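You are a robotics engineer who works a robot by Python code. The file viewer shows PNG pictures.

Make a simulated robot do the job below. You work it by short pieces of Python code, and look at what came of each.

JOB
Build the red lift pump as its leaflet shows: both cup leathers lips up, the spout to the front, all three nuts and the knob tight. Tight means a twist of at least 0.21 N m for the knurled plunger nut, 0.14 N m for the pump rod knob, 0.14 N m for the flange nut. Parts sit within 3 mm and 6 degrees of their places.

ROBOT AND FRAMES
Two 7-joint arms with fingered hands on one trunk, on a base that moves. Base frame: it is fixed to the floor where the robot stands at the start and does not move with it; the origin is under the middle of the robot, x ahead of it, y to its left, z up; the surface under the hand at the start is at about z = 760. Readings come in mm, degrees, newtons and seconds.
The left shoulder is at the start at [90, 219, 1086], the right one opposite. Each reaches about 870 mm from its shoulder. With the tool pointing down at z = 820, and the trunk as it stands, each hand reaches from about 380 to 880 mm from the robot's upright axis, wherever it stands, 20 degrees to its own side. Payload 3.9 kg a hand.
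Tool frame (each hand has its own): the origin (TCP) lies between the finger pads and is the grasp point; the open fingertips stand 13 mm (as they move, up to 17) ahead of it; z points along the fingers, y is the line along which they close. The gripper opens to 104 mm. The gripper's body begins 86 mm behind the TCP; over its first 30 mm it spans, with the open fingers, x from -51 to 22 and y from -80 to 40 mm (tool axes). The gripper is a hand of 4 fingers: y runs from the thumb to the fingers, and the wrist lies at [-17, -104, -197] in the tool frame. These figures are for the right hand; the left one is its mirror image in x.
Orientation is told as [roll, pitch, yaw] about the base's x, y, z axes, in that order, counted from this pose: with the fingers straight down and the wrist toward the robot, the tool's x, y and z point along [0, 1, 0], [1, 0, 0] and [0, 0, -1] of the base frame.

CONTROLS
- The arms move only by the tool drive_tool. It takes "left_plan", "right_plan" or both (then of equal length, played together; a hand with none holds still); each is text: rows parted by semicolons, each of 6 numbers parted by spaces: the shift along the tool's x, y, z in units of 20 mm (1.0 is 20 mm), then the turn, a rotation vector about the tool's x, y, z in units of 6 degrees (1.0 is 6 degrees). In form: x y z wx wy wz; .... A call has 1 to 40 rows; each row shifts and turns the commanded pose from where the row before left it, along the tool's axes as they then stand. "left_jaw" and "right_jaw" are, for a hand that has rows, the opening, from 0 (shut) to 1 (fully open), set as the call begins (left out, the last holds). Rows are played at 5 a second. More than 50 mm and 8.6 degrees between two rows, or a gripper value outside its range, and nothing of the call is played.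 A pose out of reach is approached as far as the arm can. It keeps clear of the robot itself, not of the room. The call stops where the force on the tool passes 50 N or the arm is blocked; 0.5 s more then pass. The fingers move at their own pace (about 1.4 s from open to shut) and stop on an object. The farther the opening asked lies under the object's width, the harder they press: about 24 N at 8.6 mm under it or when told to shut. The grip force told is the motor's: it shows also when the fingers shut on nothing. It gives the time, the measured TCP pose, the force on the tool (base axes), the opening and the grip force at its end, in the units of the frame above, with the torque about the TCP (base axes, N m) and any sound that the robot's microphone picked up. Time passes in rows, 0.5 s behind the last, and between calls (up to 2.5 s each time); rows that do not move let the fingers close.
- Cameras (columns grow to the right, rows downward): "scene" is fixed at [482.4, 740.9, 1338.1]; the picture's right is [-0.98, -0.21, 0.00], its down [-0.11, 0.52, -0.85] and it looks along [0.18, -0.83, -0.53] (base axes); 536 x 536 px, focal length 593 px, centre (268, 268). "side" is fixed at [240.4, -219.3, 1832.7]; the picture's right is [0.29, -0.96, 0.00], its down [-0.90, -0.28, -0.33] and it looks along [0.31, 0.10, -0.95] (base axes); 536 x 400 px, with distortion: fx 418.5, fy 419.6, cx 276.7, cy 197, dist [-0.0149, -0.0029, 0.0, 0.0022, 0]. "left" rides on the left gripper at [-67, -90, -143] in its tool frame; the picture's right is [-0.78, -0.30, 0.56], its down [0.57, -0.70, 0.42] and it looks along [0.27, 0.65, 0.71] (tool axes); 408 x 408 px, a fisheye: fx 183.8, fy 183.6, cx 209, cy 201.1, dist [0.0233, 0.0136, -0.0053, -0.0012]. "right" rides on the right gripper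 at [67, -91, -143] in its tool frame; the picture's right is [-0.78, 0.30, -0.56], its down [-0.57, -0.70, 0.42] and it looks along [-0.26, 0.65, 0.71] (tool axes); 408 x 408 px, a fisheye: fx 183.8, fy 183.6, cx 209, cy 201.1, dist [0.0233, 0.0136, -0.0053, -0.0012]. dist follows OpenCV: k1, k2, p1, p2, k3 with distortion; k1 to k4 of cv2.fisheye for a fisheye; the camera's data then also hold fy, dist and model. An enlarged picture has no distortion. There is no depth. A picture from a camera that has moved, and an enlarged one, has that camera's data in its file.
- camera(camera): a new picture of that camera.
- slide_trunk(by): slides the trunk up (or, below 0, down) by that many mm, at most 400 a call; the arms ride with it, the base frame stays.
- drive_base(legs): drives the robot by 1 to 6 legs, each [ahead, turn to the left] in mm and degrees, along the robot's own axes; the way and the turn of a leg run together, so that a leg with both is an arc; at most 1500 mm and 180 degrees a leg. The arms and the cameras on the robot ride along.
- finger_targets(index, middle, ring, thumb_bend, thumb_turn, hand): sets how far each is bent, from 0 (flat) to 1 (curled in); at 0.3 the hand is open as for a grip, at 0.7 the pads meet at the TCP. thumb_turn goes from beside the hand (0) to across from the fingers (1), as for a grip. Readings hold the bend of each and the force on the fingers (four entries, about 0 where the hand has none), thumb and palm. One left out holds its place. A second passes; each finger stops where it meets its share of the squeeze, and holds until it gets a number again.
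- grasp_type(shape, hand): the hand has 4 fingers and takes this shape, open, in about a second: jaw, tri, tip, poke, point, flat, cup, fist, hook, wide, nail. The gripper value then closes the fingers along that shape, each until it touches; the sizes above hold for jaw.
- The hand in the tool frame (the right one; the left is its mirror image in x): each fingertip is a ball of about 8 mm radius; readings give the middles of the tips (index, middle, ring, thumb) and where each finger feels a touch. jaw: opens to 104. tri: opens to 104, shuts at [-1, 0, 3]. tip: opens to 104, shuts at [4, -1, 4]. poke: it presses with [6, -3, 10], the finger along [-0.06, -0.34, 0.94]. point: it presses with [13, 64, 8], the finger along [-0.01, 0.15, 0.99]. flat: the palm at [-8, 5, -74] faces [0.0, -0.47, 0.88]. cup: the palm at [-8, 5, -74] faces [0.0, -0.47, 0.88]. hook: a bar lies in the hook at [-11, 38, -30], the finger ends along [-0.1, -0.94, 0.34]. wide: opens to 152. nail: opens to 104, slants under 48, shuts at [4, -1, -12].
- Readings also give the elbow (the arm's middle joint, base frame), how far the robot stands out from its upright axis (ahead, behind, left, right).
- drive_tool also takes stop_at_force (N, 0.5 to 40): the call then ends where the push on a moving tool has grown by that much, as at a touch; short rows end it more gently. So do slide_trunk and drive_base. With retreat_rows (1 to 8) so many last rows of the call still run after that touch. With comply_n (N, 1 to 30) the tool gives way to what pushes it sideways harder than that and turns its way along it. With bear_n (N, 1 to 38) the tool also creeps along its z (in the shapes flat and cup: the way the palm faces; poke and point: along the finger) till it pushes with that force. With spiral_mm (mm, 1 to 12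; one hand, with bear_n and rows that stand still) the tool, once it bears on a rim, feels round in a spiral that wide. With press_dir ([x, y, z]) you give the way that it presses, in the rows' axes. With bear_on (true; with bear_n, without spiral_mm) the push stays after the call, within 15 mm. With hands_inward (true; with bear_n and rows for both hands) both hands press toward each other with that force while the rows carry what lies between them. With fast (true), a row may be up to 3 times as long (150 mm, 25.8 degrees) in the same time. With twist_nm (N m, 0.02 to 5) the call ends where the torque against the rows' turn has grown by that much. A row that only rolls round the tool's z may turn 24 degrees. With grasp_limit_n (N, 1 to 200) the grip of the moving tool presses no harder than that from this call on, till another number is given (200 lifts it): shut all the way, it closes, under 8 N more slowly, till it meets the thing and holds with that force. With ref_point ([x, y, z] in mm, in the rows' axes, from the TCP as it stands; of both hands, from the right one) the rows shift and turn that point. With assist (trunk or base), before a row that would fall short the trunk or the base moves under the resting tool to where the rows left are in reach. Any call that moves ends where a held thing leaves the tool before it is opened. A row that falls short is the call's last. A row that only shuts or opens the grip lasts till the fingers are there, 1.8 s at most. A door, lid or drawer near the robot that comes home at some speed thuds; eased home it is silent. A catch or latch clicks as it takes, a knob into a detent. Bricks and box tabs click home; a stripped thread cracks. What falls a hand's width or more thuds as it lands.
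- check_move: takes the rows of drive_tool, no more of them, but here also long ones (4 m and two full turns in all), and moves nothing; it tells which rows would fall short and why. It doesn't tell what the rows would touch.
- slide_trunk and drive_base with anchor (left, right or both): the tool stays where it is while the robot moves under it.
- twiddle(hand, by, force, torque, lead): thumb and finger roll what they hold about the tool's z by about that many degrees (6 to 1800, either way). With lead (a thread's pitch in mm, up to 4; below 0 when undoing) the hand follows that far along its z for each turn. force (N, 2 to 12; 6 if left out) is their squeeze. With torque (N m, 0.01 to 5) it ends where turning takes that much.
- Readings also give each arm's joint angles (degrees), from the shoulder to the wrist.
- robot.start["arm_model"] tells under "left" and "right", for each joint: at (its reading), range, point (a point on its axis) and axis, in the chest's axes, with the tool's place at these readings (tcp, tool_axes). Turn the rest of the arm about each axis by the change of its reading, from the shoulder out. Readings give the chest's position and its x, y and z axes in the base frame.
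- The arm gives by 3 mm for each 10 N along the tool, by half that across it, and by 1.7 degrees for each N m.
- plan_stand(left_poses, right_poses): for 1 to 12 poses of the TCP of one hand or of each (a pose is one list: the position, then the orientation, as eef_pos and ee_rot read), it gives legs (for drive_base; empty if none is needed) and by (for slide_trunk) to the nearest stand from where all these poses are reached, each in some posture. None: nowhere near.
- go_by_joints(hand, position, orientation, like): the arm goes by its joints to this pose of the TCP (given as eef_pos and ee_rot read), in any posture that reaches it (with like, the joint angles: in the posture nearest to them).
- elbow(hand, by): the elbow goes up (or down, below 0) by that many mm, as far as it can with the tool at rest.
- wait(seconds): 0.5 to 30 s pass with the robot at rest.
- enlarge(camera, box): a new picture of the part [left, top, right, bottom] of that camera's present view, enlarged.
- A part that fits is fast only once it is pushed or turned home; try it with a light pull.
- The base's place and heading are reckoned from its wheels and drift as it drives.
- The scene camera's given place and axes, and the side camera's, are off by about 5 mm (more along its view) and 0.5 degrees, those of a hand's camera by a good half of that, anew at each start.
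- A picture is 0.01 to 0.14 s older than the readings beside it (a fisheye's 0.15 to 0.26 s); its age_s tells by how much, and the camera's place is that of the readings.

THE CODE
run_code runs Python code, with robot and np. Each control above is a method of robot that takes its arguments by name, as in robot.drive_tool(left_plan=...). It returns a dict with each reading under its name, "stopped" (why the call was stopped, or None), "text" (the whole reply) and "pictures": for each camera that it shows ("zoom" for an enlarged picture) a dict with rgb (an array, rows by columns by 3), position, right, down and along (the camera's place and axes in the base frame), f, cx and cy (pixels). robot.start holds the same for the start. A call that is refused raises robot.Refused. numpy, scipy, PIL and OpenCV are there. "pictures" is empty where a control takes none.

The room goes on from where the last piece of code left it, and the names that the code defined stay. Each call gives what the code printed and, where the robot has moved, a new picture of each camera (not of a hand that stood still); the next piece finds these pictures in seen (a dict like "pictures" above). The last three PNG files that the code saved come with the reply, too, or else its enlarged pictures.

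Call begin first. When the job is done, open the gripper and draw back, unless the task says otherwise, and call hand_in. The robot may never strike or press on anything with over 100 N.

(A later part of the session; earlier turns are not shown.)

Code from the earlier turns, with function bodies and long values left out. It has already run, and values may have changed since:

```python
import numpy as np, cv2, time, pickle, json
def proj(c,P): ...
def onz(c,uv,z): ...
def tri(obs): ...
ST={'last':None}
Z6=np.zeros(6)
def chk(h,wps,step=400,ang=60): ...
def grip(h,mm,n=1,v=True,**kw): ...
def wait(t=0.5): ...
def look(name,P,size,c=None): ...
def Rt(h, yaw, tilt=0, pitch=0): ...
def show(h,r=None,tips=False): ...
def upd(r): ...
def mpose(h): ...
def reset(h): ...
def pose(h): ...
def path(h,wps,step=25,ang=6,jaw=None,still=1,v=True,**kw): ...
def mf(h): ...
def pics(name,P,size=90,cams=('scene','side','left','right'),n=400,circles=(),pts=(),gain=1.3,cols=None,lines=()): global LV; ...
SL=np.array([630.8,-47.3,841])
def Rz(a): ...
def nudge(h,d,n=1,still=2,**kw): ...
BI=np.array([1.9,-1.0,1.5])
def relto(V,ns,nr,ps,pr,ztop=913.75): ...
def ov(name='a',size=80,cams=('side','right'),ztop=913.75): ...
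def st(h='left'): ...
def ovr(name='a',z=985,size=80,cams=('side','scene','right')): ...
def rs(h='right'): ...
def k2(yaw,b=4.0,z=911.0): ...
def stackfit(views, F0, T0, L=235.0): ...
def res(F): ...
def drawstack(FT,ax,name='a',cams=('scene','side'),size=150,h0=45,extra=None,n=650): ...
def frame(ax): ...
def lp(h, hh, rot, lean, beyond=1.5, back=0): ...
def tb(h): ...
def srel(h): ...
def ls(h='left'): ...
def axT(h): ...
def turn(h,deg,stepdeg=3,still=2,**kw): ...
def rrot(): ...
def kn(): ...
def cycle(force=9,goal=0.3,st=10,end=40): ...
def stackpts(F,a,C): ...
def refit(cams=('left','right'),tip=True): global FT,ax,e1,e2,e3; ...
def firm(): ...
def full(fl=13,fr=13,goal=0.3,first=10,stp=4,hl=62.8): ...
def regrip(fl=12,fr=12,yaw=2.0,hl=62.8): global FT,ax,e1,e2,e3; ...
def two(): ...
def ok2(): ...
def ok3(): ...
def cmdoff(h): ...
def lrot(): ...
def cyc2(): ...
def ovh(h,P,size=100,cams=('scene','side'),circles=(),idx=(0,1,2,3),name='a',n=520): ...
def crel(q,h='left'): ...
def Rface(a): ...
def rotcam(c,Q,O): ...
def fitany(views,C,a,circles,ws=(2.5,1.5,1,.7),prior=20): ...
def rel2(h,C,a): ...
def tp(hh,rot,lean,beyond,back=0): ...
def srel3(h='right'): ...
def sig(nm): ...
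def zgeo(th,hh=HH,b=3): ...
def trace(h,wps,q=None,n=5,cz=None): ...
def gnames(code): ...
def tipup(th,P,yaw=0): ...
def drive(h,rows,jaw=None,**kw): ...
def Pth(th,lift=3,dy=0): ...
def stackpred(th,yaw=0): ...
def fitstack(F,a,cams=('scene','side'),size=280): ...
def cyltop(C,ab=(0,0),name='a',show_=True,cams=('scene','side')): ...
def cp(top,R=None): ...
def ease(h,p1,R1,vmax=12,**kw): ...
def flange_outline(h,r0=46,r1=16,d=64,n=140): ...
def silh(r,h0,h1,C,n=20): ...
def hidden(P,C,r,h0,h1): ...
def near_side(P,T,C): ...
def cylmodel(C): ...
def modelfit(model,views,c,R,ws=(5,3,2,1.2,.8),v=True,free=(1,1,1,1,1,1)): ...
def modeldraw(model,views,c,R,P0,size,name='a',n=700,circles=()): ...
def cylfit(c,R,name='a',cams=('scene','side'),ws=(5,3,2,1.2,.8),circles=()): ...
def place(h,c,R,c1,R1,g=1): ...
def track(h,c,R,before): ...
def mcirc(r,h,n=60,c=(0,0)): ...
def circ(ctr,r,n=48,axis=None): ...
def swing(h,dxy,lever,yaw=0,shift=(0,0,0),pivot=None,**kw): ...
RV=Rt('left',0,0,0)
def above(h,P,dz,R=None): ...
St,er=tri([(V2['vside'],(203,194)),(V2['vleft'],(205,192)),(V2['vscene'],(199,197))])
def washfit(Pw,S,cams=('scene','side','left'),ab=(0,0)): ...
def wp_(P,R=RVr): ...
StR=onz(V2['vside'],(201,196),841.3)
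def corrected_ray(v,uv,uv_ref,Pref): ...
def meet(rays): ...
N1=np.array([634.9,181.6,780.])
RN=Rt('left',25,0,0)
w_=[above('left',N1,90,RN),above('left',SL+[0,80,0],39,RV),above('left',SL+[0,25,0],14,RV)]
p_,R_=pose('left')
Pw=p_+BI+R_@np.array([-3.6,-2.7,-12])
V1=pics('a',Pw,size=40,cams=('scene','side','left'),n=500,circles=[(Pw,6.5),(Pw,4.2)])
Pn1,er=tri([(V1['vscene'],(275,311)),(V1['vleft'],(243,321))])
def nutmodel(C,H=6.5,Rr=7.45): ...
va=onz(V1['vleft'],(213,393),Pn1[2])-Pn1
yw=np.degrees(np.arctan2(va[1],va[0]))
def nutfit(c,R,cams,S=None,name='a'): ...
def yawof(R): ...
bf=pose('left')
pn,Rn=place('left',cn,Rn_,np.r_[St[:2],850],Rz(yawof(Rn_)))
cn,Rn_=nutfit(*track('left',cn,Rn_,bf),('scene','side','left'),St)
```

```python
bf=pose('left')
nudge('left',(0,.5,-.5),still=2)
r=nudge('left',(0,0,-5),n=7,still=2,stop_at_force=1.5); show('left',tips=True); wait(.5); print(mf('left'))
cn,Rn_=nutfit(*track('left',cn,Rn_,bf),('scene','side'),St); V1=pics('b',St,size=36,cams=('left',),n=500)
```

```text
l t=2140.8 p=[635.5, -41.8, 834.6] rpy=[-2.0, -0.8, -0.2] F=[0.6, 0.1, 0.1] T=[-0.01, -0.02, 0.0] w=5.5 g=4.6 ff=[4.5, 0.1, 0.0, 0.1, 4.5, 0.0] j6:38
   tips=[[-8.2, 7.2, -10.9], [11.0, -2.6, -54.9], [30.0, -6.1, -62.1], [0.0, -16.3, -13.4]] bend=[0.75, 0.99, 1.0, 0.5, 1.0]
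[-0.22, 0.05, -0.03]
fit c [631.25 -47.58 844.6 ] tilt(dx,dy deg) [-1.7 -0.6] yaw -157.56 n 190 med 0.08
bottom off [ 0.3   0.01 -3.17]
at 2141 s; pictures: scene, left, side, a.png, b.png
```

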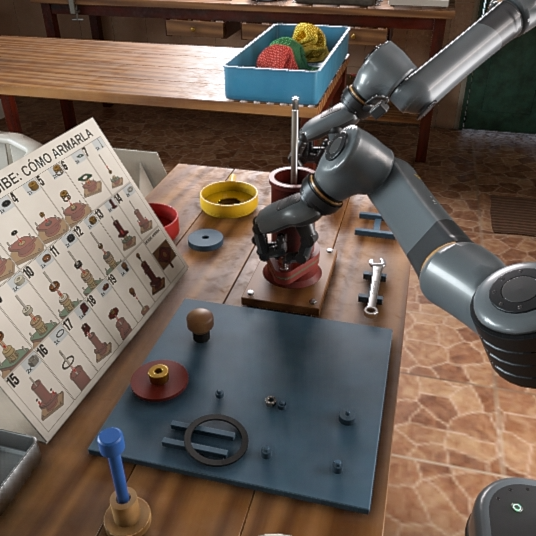

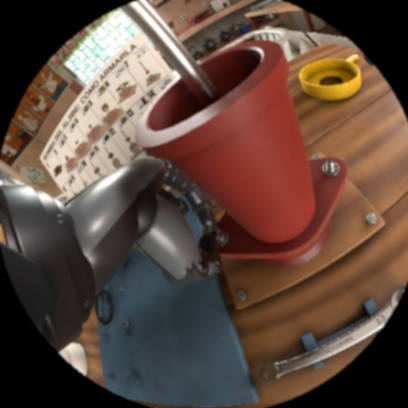

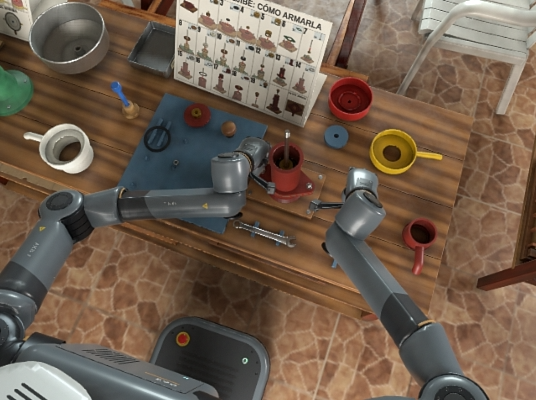

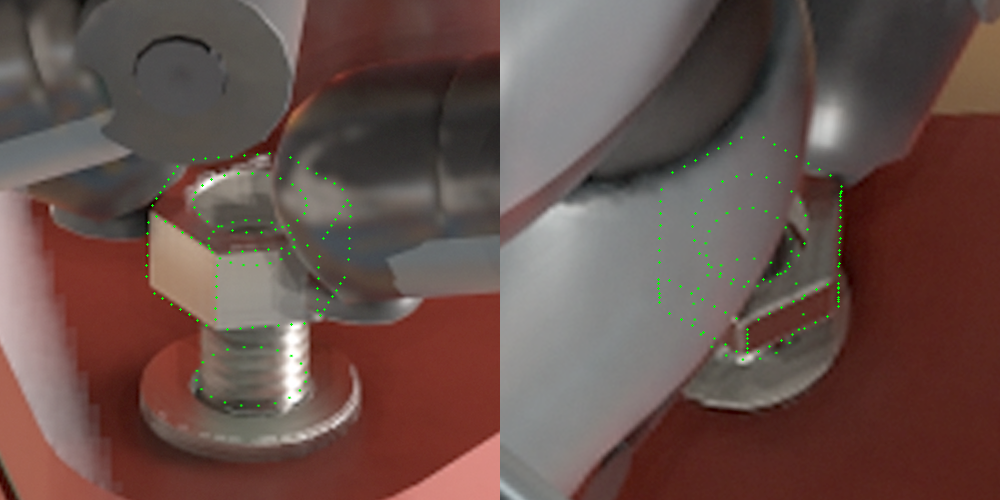

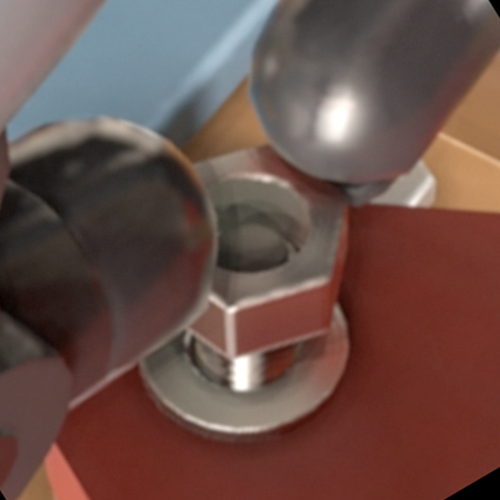

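```python
bf=pose('left')
r=nudge('left',(0,0,-3),n=6,still=2,stop_at_force=1.5); show('left',tips=True); wait(.5); print(mf('left'))
cn,Rn_=nutfit(*track('left',cn,Rn_,bf),('scene','side'),St)
```

```text
l t=2143.1 p=[635.5, -41.8, 832.2] rpy=[-2.0, -0.8, -0.2] F=[0.0, -0.2, -1.0] T=[0.01, 0.01, -0.01] w=4.9 g=4.8 ff=[4.3, 0.1, 0.1, 0.1, 4.7, 0.1] j6:38
   tips=[[-8.2, 7.2, -10.9], [11.0, -2.6, -54.9], [30.0, -6.1, -62.1], [0.0, -16.3, -13.4]] bend=[0.75, 0.99, 1.0, 0.5, 1.0]
[0.07, 0.0, -0.13]
fit c [631.59 -47.7  841.96] tilt(dx,dy deg) [-0.7  -2.56] yaw -157.26 n 193 med 0.07
bottom off [ 0.53  0.11 -5.81]
at 2144 s; pictures: scene, side, a.png
```

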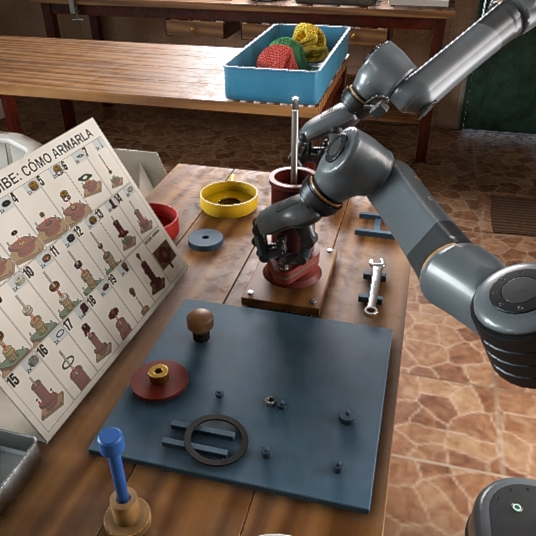

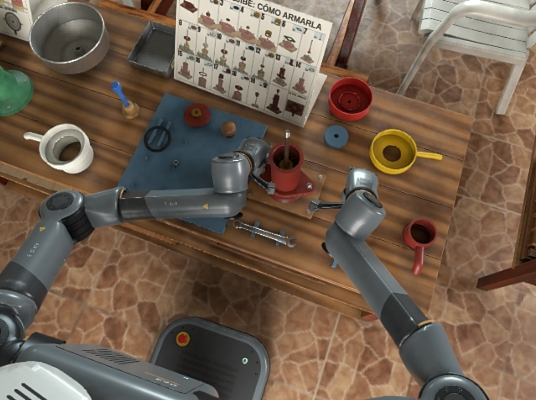

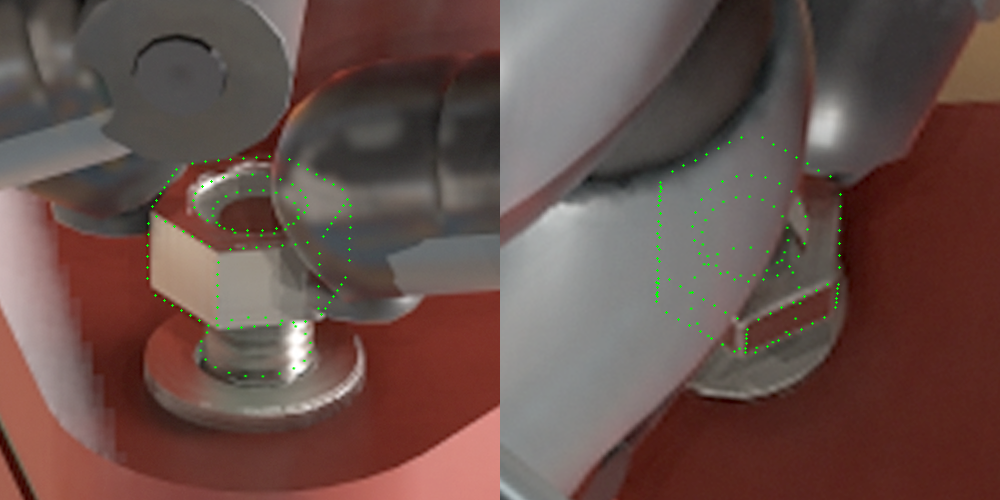

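```python
bf=pose('left')
r=nudge('left',(-.2,0,-5),n=10,still=2,stop_at_force=1.5); show('left',tips=True); wait(.5); print(mf('left'),ST['last'].get('left_touch'))
cn,Rn_=nutfit(*track('left',cn,Rn_,bf),('scene','side'),St); V1=pics('b',St-[0,0,4],size=36,cams=('left',),n=500)
```

```text
>> stopped in row 6 (left hand): the force on the tool changed by as much as was asked; the commanded pose now lies on the row's line, as far along as the tool got
l t=2145.3 p=[636.2, -43.1, 831.6] rpy=[-2.0, -0.8, -0.2] F=[-0.7, 1.1, 0.7] T=[-0.02, 0.05, -0.01] w=4.7 g=5.4 ff=[4.6, 0.1, 0.0, 0.0, 5.1, 0.0] j6:38 STOP=stopped in row 6 (left hand): the force on the tool changed by as much as was asked; the commanded pose now lies on the row's line, as far along as the tool got
   tips=[[-8.2, 7.2, -10.9], [11.0, -2.6, -54.9], [30.0, -6.1, -62.1], [0.0, -16.3, -13.4]] bend=[0.75, 0.99, 1.0, 0.5, 1.0]
[-0.44, 0.22, 0.27] [[-3.3, 1.7, -5.1], None, None, [-1.4, -10.4, -3.8]]
fit c [633.39 -49.17 840.23] tilt(dx,dy deg) [  7.34 -11.57] yaw -161.87 n 198 med 0.09
bottom off [ 1.42 -0.34 -7.35]
at 2146 s; pictures: scene, side, a.png, b.png
```

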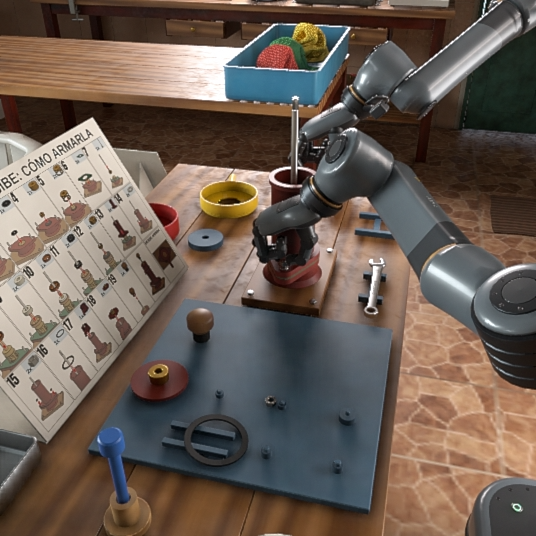

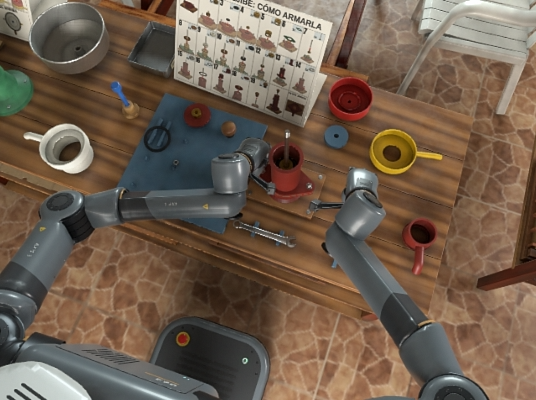

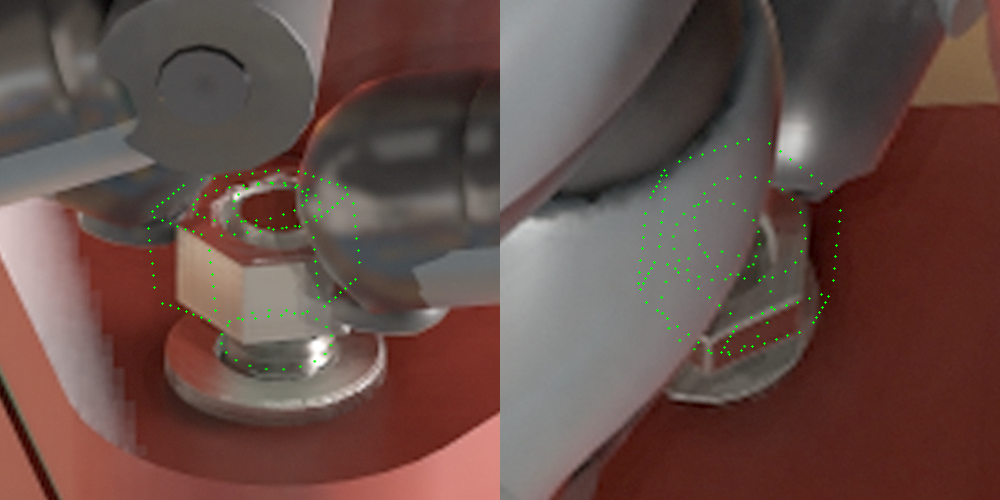

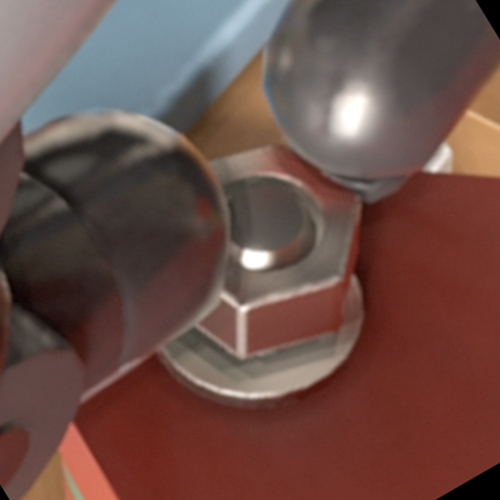

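```python
grip('left',20,n=4)
cn,Rn_=nutfit(np.r_[St[:2],840.5],Rz(-158),('scene','side'),St); V1=pics('b',St-[0,0,4],size=36,cams=('left',),n=500)
```

```text
l t=2147.3 p=[636.4, -43.3, 831.4] rpy=[-2.0, -0.8, -0.2] F=[0.2, 0.2, -0.4] T=[-0.01, -0.02, -0.04] w=20.5 g=0.1 ff=[0.1, 0.0, 0.0, 0.0, 0.1, 0.0] j6:38
   tips=[[-9.6, 16.4, -10.7], [12.2, -3.5, -45.8], [30.1, -7.3, -53.8], [-0.2, -18.9, -12.7]] bend=[0.72, 0.93, 0.95, 0.5, 1.0]
fit c [631.12 -47.56 840.25] tilt(dx,dy deg) [-1.94 -2.71] yaw -157.94 n 184 med 0.07
bottom off [ 0.2   0.27 -7.51]
at 2147 s; pictures: scene, left, side, a.png, b.png
```

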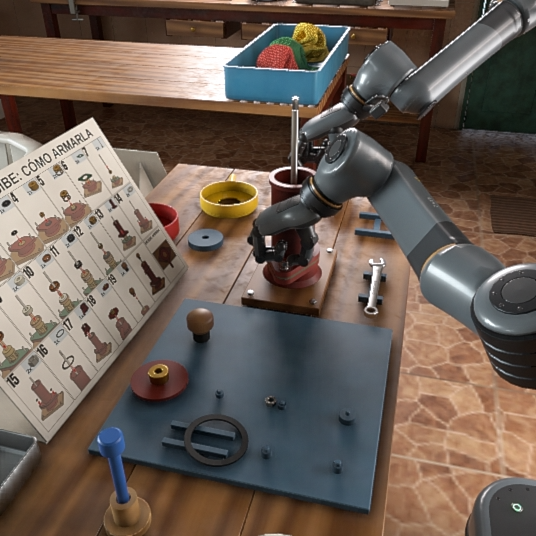

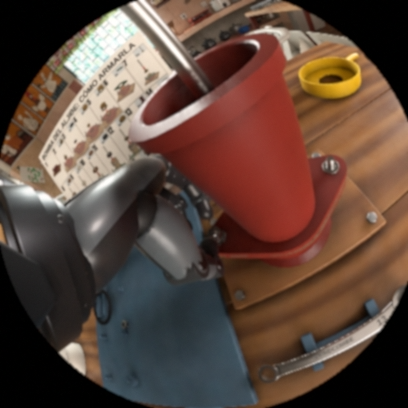

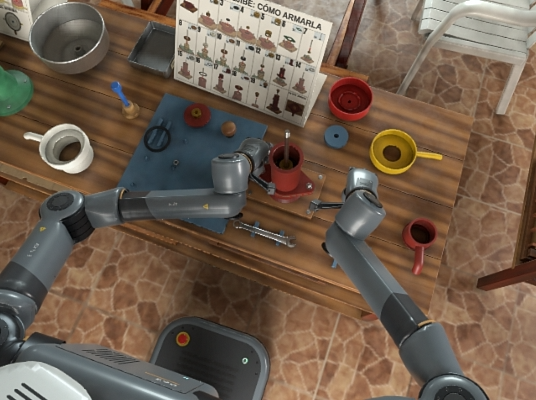

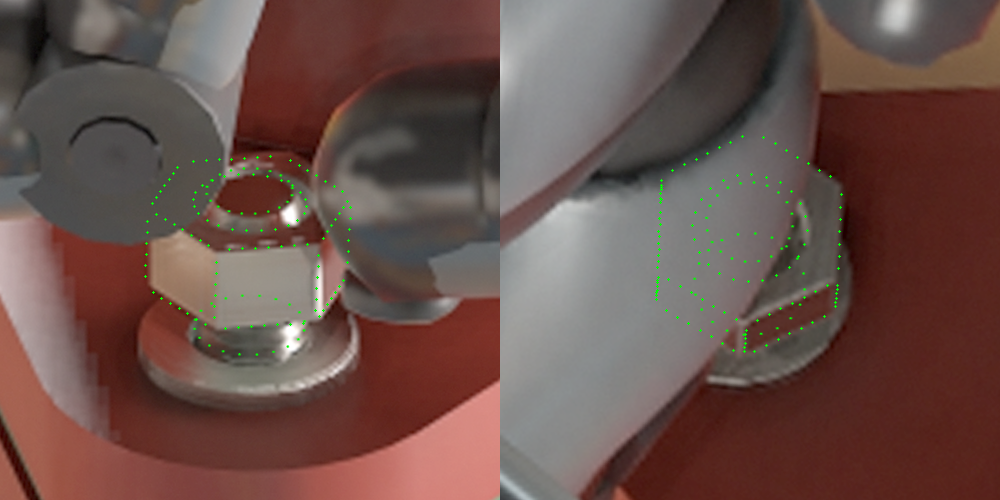

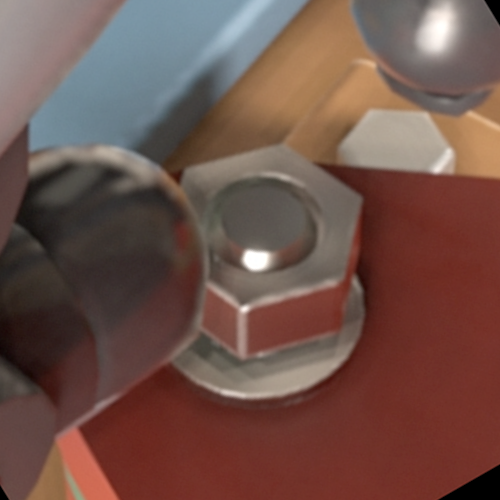

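```python
nudge('left',(-1.5,1.4,-1.5),still=3); show('left')
r=upd(robot.twiddle(hand='left',by=360,force=5,lead=1.25)); print(r['text'][:300]); print([l for l in r['text'].split('\n') if 'roll' in l or 'stop' in l]); show('left',tips=True); reset('left')
cn,Rn_=nutfit(cn-[0,0,1],Rn_,('scene','side'),St); V1=pics('b',St-[0,0,4],size=36,cams=('scene','left',),n=500)
```

```text
l t=2148.2 p=[633.5, -41.1, 830.5] rpy=[-2.0, -0.8, -0.2] F=[0.2, 0.6, 0.4] T=[-0.01, 0.0, 0.02] w=20.5 g=0.1 ff=[0.0, 0.0, 0.0, 0.1, 0.0, 0.1] j6:38
  >> fingers rolled: 41.0 | strokes: 1 | stopped: the grip shut on nothing
clock: 2166.2
left_eef_pos: [631.6, -47.4, 837.7]
left_ee_rot: [-3.5, -1.7, 10.0]
left_contact_force: [-0.4, 0.0, -0.6]
left_mean force: [-0.13, 0.05, -0.03]
left_torque: [0.0, 0.0, -0.01]
left_gripper_width: 0.2
left_finger_force: 5.0
left_shape: nail
left_bend: [0.77, 1.0, 1.0, 0.55, 1.0]
left_fin
['stops so far: 2, the hardest at 79 N', 'fingers rolled: 41.0', 'stopped: the grip shut on nothing']
l t=2166.2 p=[631.6, -47.4, 837.7] rpy=[-3.5, -1.7, 10.0] F=[-0.4, 0.0, -0.6] T=[0.0, 0.0, -0.01] w=0.2 g=5.0 ff=[0.0, 0.0, 0.0, 0.1, 0.0, 0.0] j6:31 STOP=the grip shut on nothing
   tips=[[-6.9, 1.7, -11.9], [11.5, -2.0, -56.4], [29.7, -5.3, -63.1], [0.0, -8.0, -12.4]] bend=[0.77, 1.0, 1.0, 0.55, 1.0]
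fit c [630.99 -48.26 839.35] tilt(dx,dy deg) [-3.33 -4.05] yaw -152.23 n 164 med 0.09
bottom off [ 0.23 -0.28 -8.4 ]
at 2166 s; pictures: scene, left, side, a.png, b.png
```

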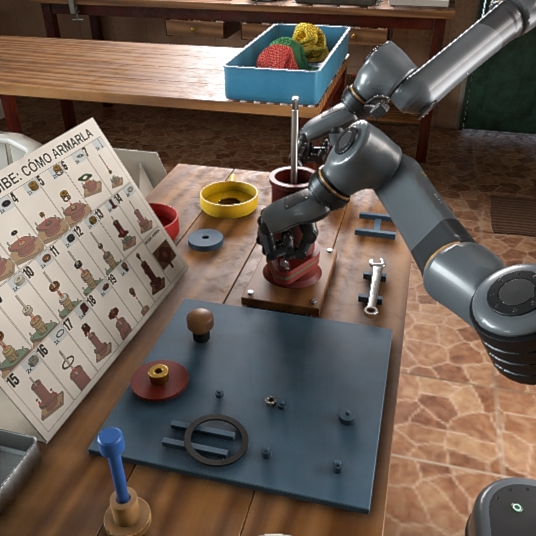

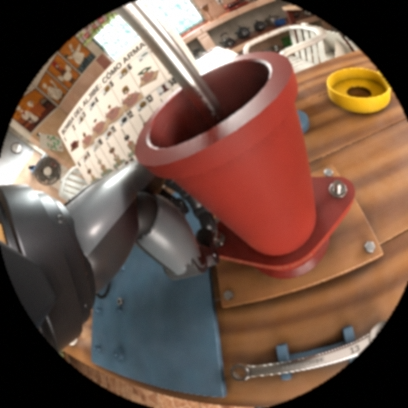

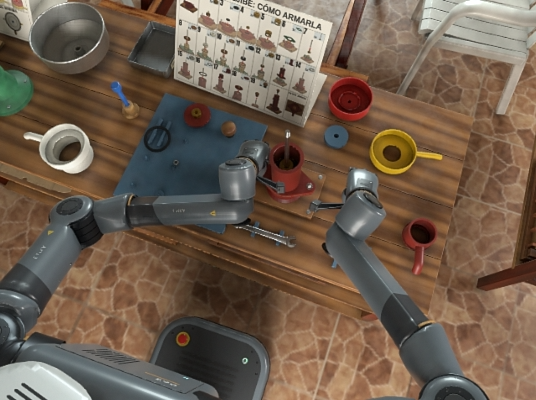

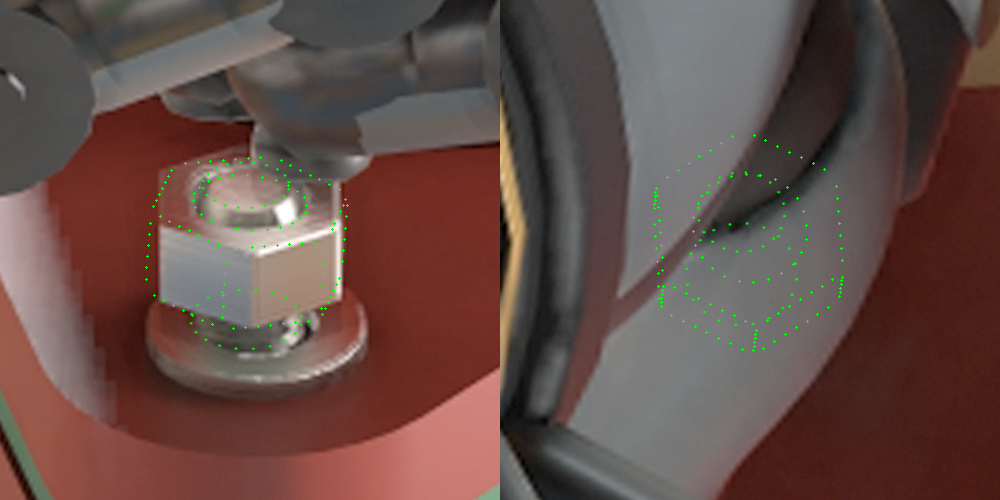

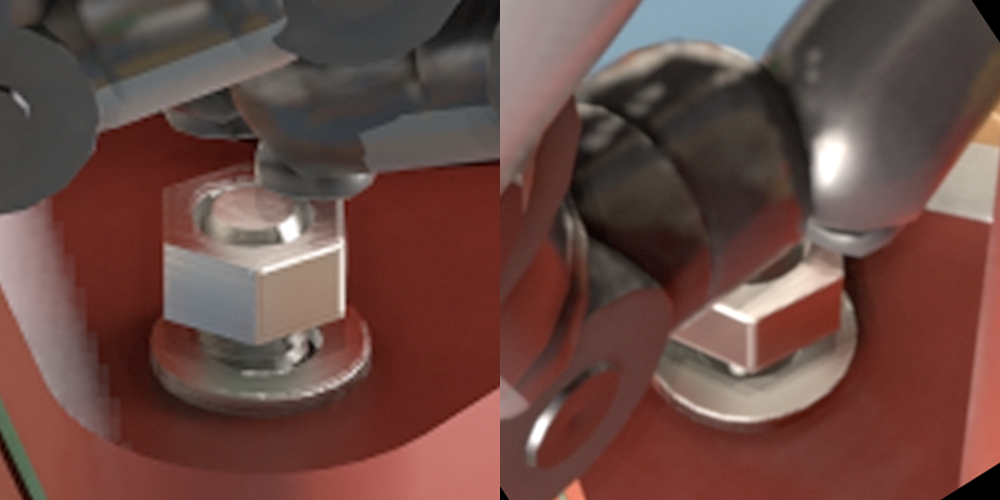

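```python
OFFN={'left':np.array([-3.6,-3.3,-5.4]),'right':np.array([3.6,-3.3,-5.4])}
STUD={'left':St[:2].copy(),'right':StR[:2].copy()}; NTILT=18; NB={'left':np.zeros(3),'right':np.zeros(3)}
def npose(h,yaw,z,tilt=None):
    R=Rt(h,yaw,NTILT if tilt is None else tilt,0); return np.r_[STUD[h],z]+NB[h]-BI-R@OFFN[h],R
def arc(h,y0,y1,z0,z1=None,stepdeg=7.5):
    z1=z0 if z1 is None else z1; n=max(1,int(np.ceil(abs(y1-y0)/stepdeg)))
    return [npose(h,y0+(y1-y0)*i/n,z0+(z1-z0)*i/n) for i in range(1,n+1)]
nudge('left',(0,4,4),n=2,still=0); grip('left',21,n=2,v=False); reset('left')
w_=[npose('left',13,850),npose('left',13,837.5)]
t_=chk('left',w_+arc('left',13,-32,837.5,stepdeg=23)+arc('left',-32,28,837.5,stepdeg=30)); print(t_); assert 'every row' in t_
path('left',w_,step=5,ang=4,still=4,stop_at_force=3); print(pose('left')[0]-w_[1][0])
ovh('left',St,size=70,cams=('scene','side','left'),idx=(0,3))
```

```text
every row is in reach
left fingertips at the last pose, as now bent (base frame): [[650.0, -40.0, 844.0], [618.0, -23.0, 870.0], [605.0, -7.0, 872.0], [614.0, -49.0, 842.0]]
l t=2170.6 p=[632.5, -44.7, 829.0] rpy=[-18.2, 0.4, 12.6] F=[-0.1, -1.0, 0.7] T=[-0.02, 0.0, -0.05] w=22.1 g=0.1 ff=[0.0, 0.0, 0.0, 0.0, 0.0, 0.0] j6:41
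[ 0.24 -0.34 -0.4 ]
at 2171 s; pictures: scene, left, side, a.png
```

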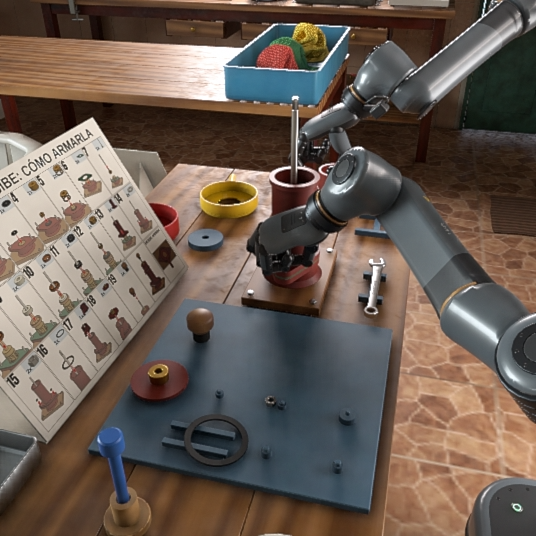

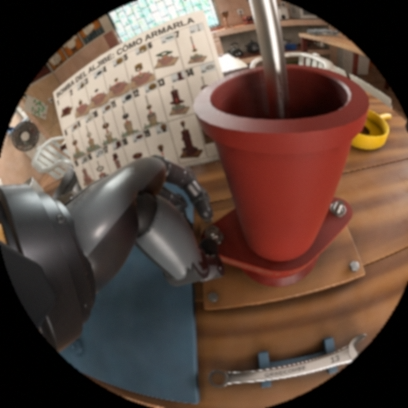

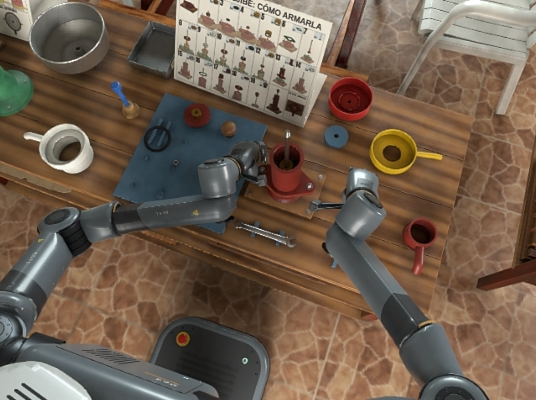

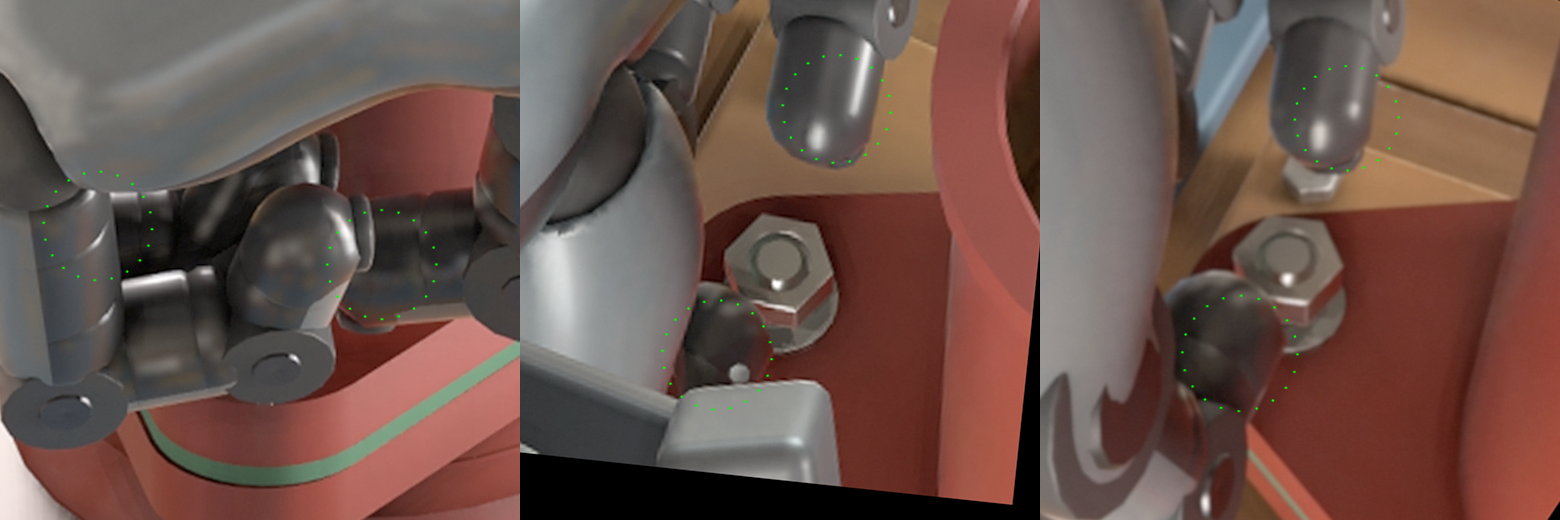

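```python
def tz(h,P):
    r=ST['last']; F=np.array(r.get(h+'_mean force') or r[h+'_contact_force']); d=(mpose(h)[0]+BI-P)/1000
    return round(float((np.array(r[h+'_torque'])+np.cross(d,F))[2]),3)
def nstat(h,z):
    r=ST['last']; f=r[h+'_finger forces']; return f"w={r[h+'_gripper_width']} ff={f[0]},{f[4]} o={max(f[1],f[2],f[5])} F={mf(h)} Tz={tz(h,np.r_[STUD[h],z])}"
def stroke(h,y0,y1,z,lim=6,back=None,zb=None,op=21,v=True,**kw):
    grip(h,0,n=6,v=False,grasp_limit_n=lim); s0=nstat(h,z); t0=ST['last'].get(h+'_touch')
    r=path(h,arc(h,y0,y1,z,z-1.25*abs(y1-y0)/360),step=40,ang=8.5,v=False,still=2,**kw); s1=nstat(h,z); st_=r['stopped']; ye=ST['last'][h+'_ee_rot'][2]
    if v: print(s0,'->',s1,'yaw',ye,st_ or '')
    grip(h,op,n=3,v=False); reset(h)
    if back is not None:
        r=path(h,arc(h,ye,back,z,zb if zb is not None else z,stepdeg=8.4),step=40,ang=8.5,v=False,still=3)
    return st_,t0
print(stroke('left',13,-32,837.5,back=28,zb=837.3,twist_nm=.15)); show('left')
def nutyaw(h,ztop,cams=('side',),name='a'):
    c=np.r_[STUD[h],ztop]; Vs=[look(k,c,50) for k in cams]; best=[]
    for y in range(0,60,3):
        s=0
        for V in Vs:
            I=cv2.GaussianBlur(np.sqrt(V['rgb'].astype(np.float32)),(0,0),2); R=Rz(y); P,T=nutmodel(R.T@(V['position']-c)); W=c+P@R.T; u=proj(V,W); tt=proj(V,W+.2*T@R.T)-u; tt/=np.linalg.norm(tt,axis=1)[:,None]; nn=np.c_[-tt[:,1],tt[:,0]]*V['f']/np.linalg.norm(c-V['position'])*.4
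            f=lambda U: cv2.remap(I,(U[:,:1]-.5).astype(np.float32),(U[:,1:]-.5).astype(np.float32),cv2.INTER_LINEAR)
            s+=np.sqrt(np.linalg.norm(f(u+nn)-f(u-nn),axis=2)).mean()
        best.append((s,y))
    y=max(best)[1]; c,R=modelfit(nutmodel,Vs,c,Rz(y),ws=(1.2,.8,.5),free=(0,0,1,0,0,1),v=False)
    modeldraw(nutmodel,Vs,c,R,c-[0,0,4],36,name=name,n=450); nrm=(yawof(R)+30)%60; print('nut top',c[2].round(2),'flat normal',round(nrm,1)); return nrm,c[2]
nutyaw('left',840); V1=pics('b',St-[0,0,4],size=50,cams=('scene','left',),n=450)
```

```text
w=5.7 ff=6.5,4.1 o=0.1 F=[1.37, 0.2, 0.71] Tz=-0.003 -> w=5.4 ff=7.8,3.6 o=0.1 F=[4.61, -1.15, 0.66] Tz=0.016 yaw -32.1 
(None, [[-7.3, 2.9, -5.1], None, None, [-1.3, -9.7, -6.1]])
l t=2179.3 p=[630.8, -45.4, 829.4] rpy=[-18.4, 0.0, 28.2] F=[0.3, -0.3, 0.6] T=[0.0, 0.02, 0.04] w=22.0 g=0.1 ff=[0.0, 0.1, 0.0, 0.1, 0.1, 0.0] j6:31
nut top 840.06 flat normal 22.4
at 2179 s; pictures: scene, left, side, a.png, b.png
```

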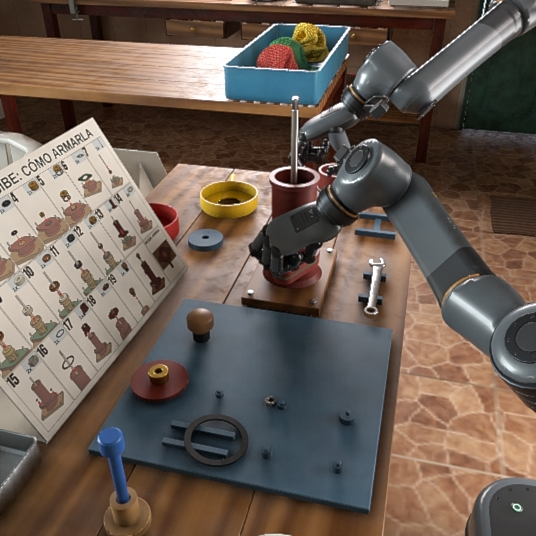

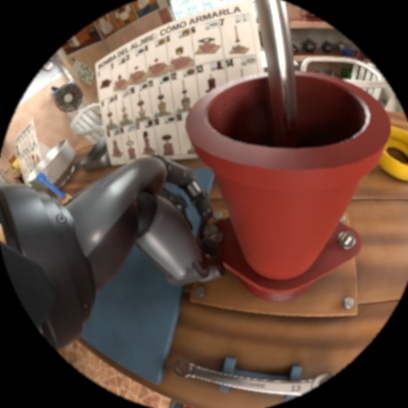

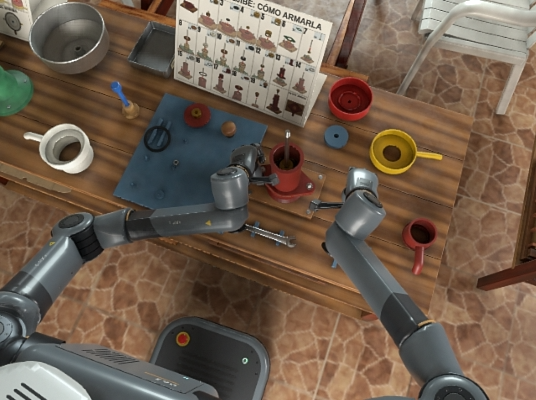

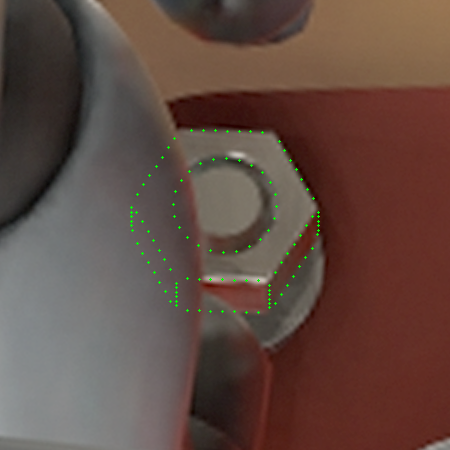

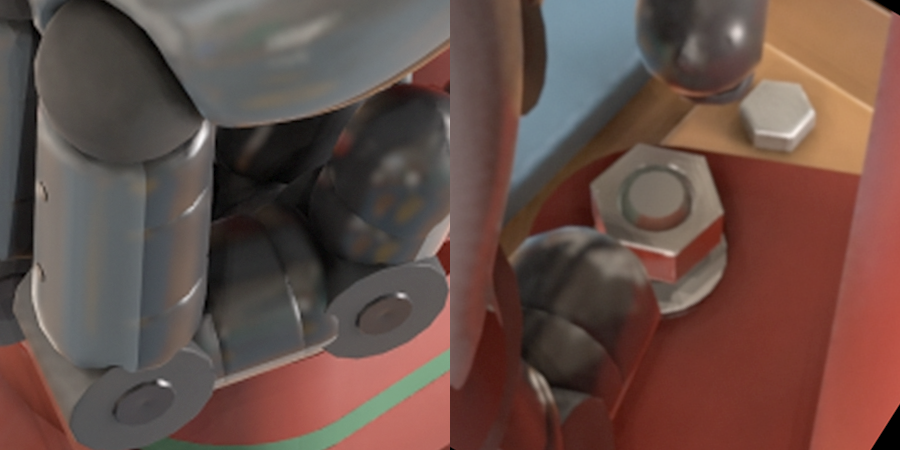

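```python
OFFN['left']=np.array([-3.6,-3.9,-5.4]); zN=837.3
for k in range(6):
    st_,t0=stroke('left',28,-32,zN,back=28,zb=zN-.2,twist_nm=.1); zN-=.2
    if st_: break
print(t0); nutyaw('left',839); V1=pics('b',St-[0,0,4],size=50,cams=('left',),n=450)
```

```text
w=5.9 ff=6.9,5.7 o=0.1 F=[0.75, 0.31, 1.18] Tz=0.009 -> w=5.9 ff=6.8,7.7 o=0.1 F=[1.02, 0.51, 2.93] Tz=-0.017 yaw -32.3 
w=6.0 ff=6.6,5.0 o=0.1 F=[0.59, 0.38, 0.29] Tz=-0.012 -> w=6.3 ff=7.5,6.7 o=0.1 F=[3.19, 1.49, 2.18] Tz=0.029 yaw -32.1 
w=5.7 ff=6.2,5.4 o=0.1 F=[0.27, -0.06, 0.58] Tz=-0.001 -> w=5.1 ff=6.8,5.3 o=0.1 F=[2.36, 0.68, 0.55] Tz=0.012 yaw -32.3 
w=4.8 ff=6.4,5.0 o=0.1 F=[0.88, 0.53, 0.6] Tz=0.038 -> w=4.8 ff=8.6,4.9 o=0.1 F=[4.1, -1.03, 1.65] Tz=0.005 yaw -32.0 
w=5.5 ff=6.5,5.1 o=0.1 F=[1.13, 0.27, 1.34] Tz=0.037 -> w=5.8 ff=6.7,5.8 o=0.0 F=[2.86, 0.78, 3.1] Tz=-0.006 yaw -32.0 
w=6.8 ff=6.0,4.3 o=0.0 F=[1.0, 0.26, 1.14] Tz=-0.003 -> w=6.4 ff=5.8,5.2 o=0.0 F=[1.65, 1.44, 1.06] Tz=0.016 yaw -32.1 
[[-5.7, 4.5, -6.6], None, None, [-1.9, -9.0, -7.8]]
nut top 838.67 flat normal 22.7
at 2232 s; pictures: scene, side, a.png, b.png
```

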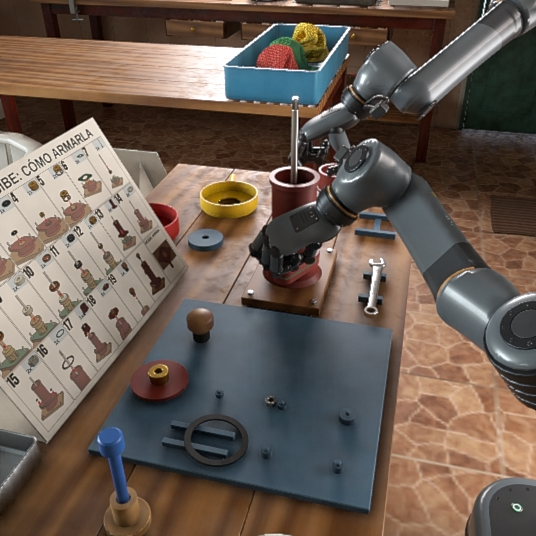

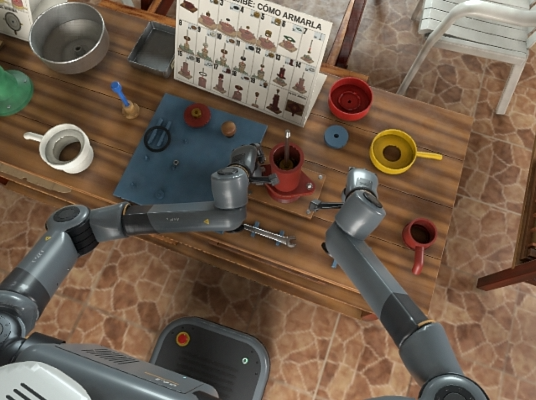

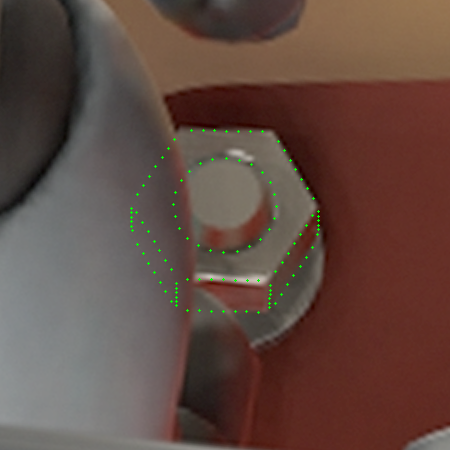

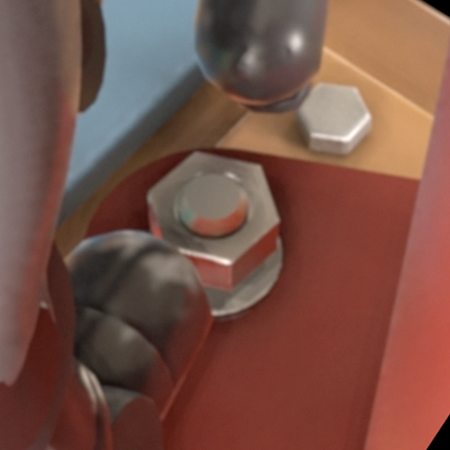

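```python
zN+=.3
for k in range(9):
    st_,t0=stroke('left',28,-32,zN,back=28,zb=zN-.2,twist_nm=.08); zN-=.2
    if st_: break
print(t0,zN); nutyaw('left',837); V1=pics('b',St-[0,0,4],size=50,cams=('left',),n=450)
```

```text
w=5.3 ff=6.5,5.1 o=0.1 F=[0.56, 0.43, 0.85] Tz=-0.001 -> w=4.9 ff=5.9,7.1 o=0.1 F=[0.53, 3.34, 0.35] Tz=-0.023 yaw -32.2 
w=4.7 ff=7.5,5.7 o=0.1 F=[1.14, 0.72, 0.84] Tz=-0.023 -> w=3.0 ff=8.6,4.8 o=0.1 F=[1.29, -0.89, 2.19] Tz=0.056 yaw -32.1 
w=6.6 ff=5.3,4.8 o=0.1 F=[0.47, -0.01, 0.23] Tz=0.009 -> w=6.6 ff=6.7,4.6 o=0.1 F=[1.67, -0.42, 0.59] Tz=-0.002 yaw -32.0 
w=6.7 ff=5.3,4.7 o=0.1 F=[0.08, 0.49, 0.33] Tz=0.01 -> w=6.2 ff=5.6,4.2 o=0.1 F=[0.94, -0.04, 0.95] Tz=0.03 yaw -32.2 
w=6.0 ff=6.6,4.5 o=0.0 F=[1.17, 0.29, 0.45] Tz=0.037 -> w=6.3 ff=7.5,5.8 o=0.1 F=[3.82, 0.82, 2.69] Tz=0.011 yaw -32.1 
w=6.8 ff=6.1,4.5 o=0.0 F=[0.68, 0.14, 0.57] Tz=0.019 -> w=6.3 ff=4.9,5.6 o=0.0 F=[0.67, 1.39, -0.12] Tz=-0.031 yaw -32.3 
w=5.3 ff=5.4,4.8 o=0.1 F=[0.33, 0.4, 0.55] Tz=-0.021 -> w=5.4 ff=6.7,5.8 o=0.1 F=[2.85, 1.78, 2.07] Tz=-0.019 yaw -32.1 
w=7.5 ff=6.2,3.3 o=0.1 F=[1.5, 0.67, 1.2] Tz=0.014 -> w=7.6 ff=4.8,5.4 o=0.0 F=[1.36, 0.6, 1.68] Tz=0.014 yaw -31.8 
w=5.7 ff=6.0,4.7 o=0.0 F=[0.92, 0.55, 0.32] Tz=0.019 -> w=5.7 ff=7.2,4.4 o=0.1 F=[3.06, -0.81, 1.76] Tz=-0.06 yaw -32.2 
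[[-3.6, 2.9, -4.6], None, None, [0.7, -9.8, -6.3]] 834.5999999999992
nut top 837.54 flat normal 24.7
at 2309 s; pictures: scene, side, a.png, b.png
```

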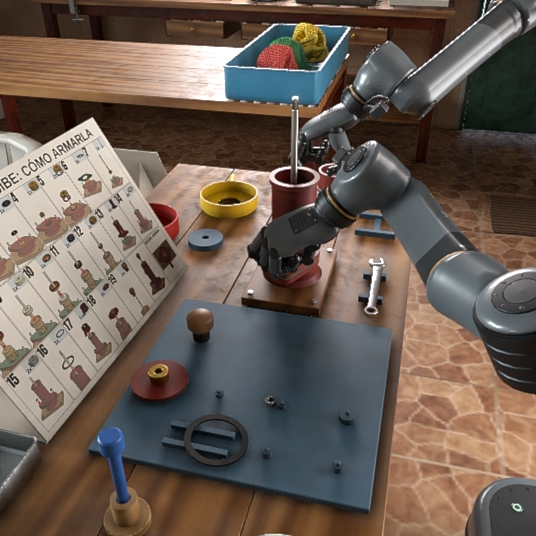

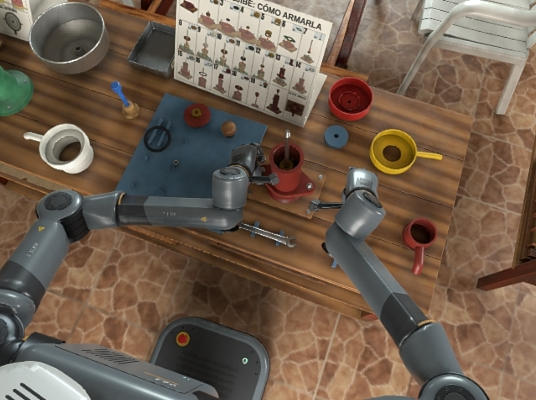

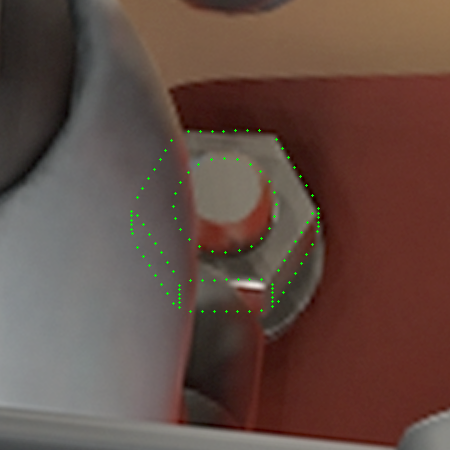

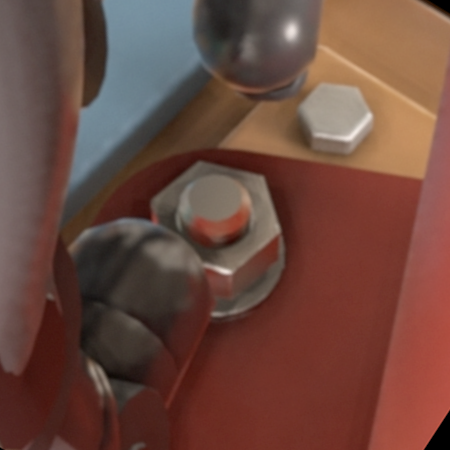

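```python
zN=834.5
for k in range(4):
    st_,t0=stroke('left',28,-32,zN,lim=10,back=28,zb=zN-.1,twist_nm=.1); zN-=.1
    nrm,zt_=nutyaw('left',836.4)
    if st_: break
V1=pics('b',St-[0,0,4],size=50,cams=('left',),n=450)
```

```text
w=4.4 ff=10.3,8.3 o=0.1 F=[0.74, 0.59, 0.48] Tz=0.009 -> w=4.0 ff=12.1,5.9 o=0.1 F=[6.8, -0.13, 0.77] Tz=0.017 yaw -32.1 
nut top 836.78 flat normal 21.0
w=5.3 ff=10.0,8.1 o=0.1 F=[0.89, 0.31, 0.61] Tz=0.016 -> w=5.7 ff=9.3,8.9 o=0.0 F=[3.02, 3.31, -0.33] Tz=0.016 yaw -32.2 
nut top 836.93 flat normal 25.2
w=4.5 ff=9.4,8.4 o=0.1 F=[0.43, 0.37, 0.25] Tz=0.009 -> w=4.1 ff=11.3,7.4 o=0.1 F=[4.0, -0.37, 2.33] Tz=0.015 yaw -32.2 
nut top 836.43 flat normal 21.4
w=7.4 ff=9.2,6.5 o=0.0 F=[1.2, 0.4, 0.75] Tz=0.036 -> w=4.6 ff=9.3,8.8 o=0.0 F=[2.27, 1.59, -2.39] Tz=0.006 yaw -31.9 
nut top 836.32 flat normal 23.5
at 2344 s; pictures: scene, side, a.png, b.png
```

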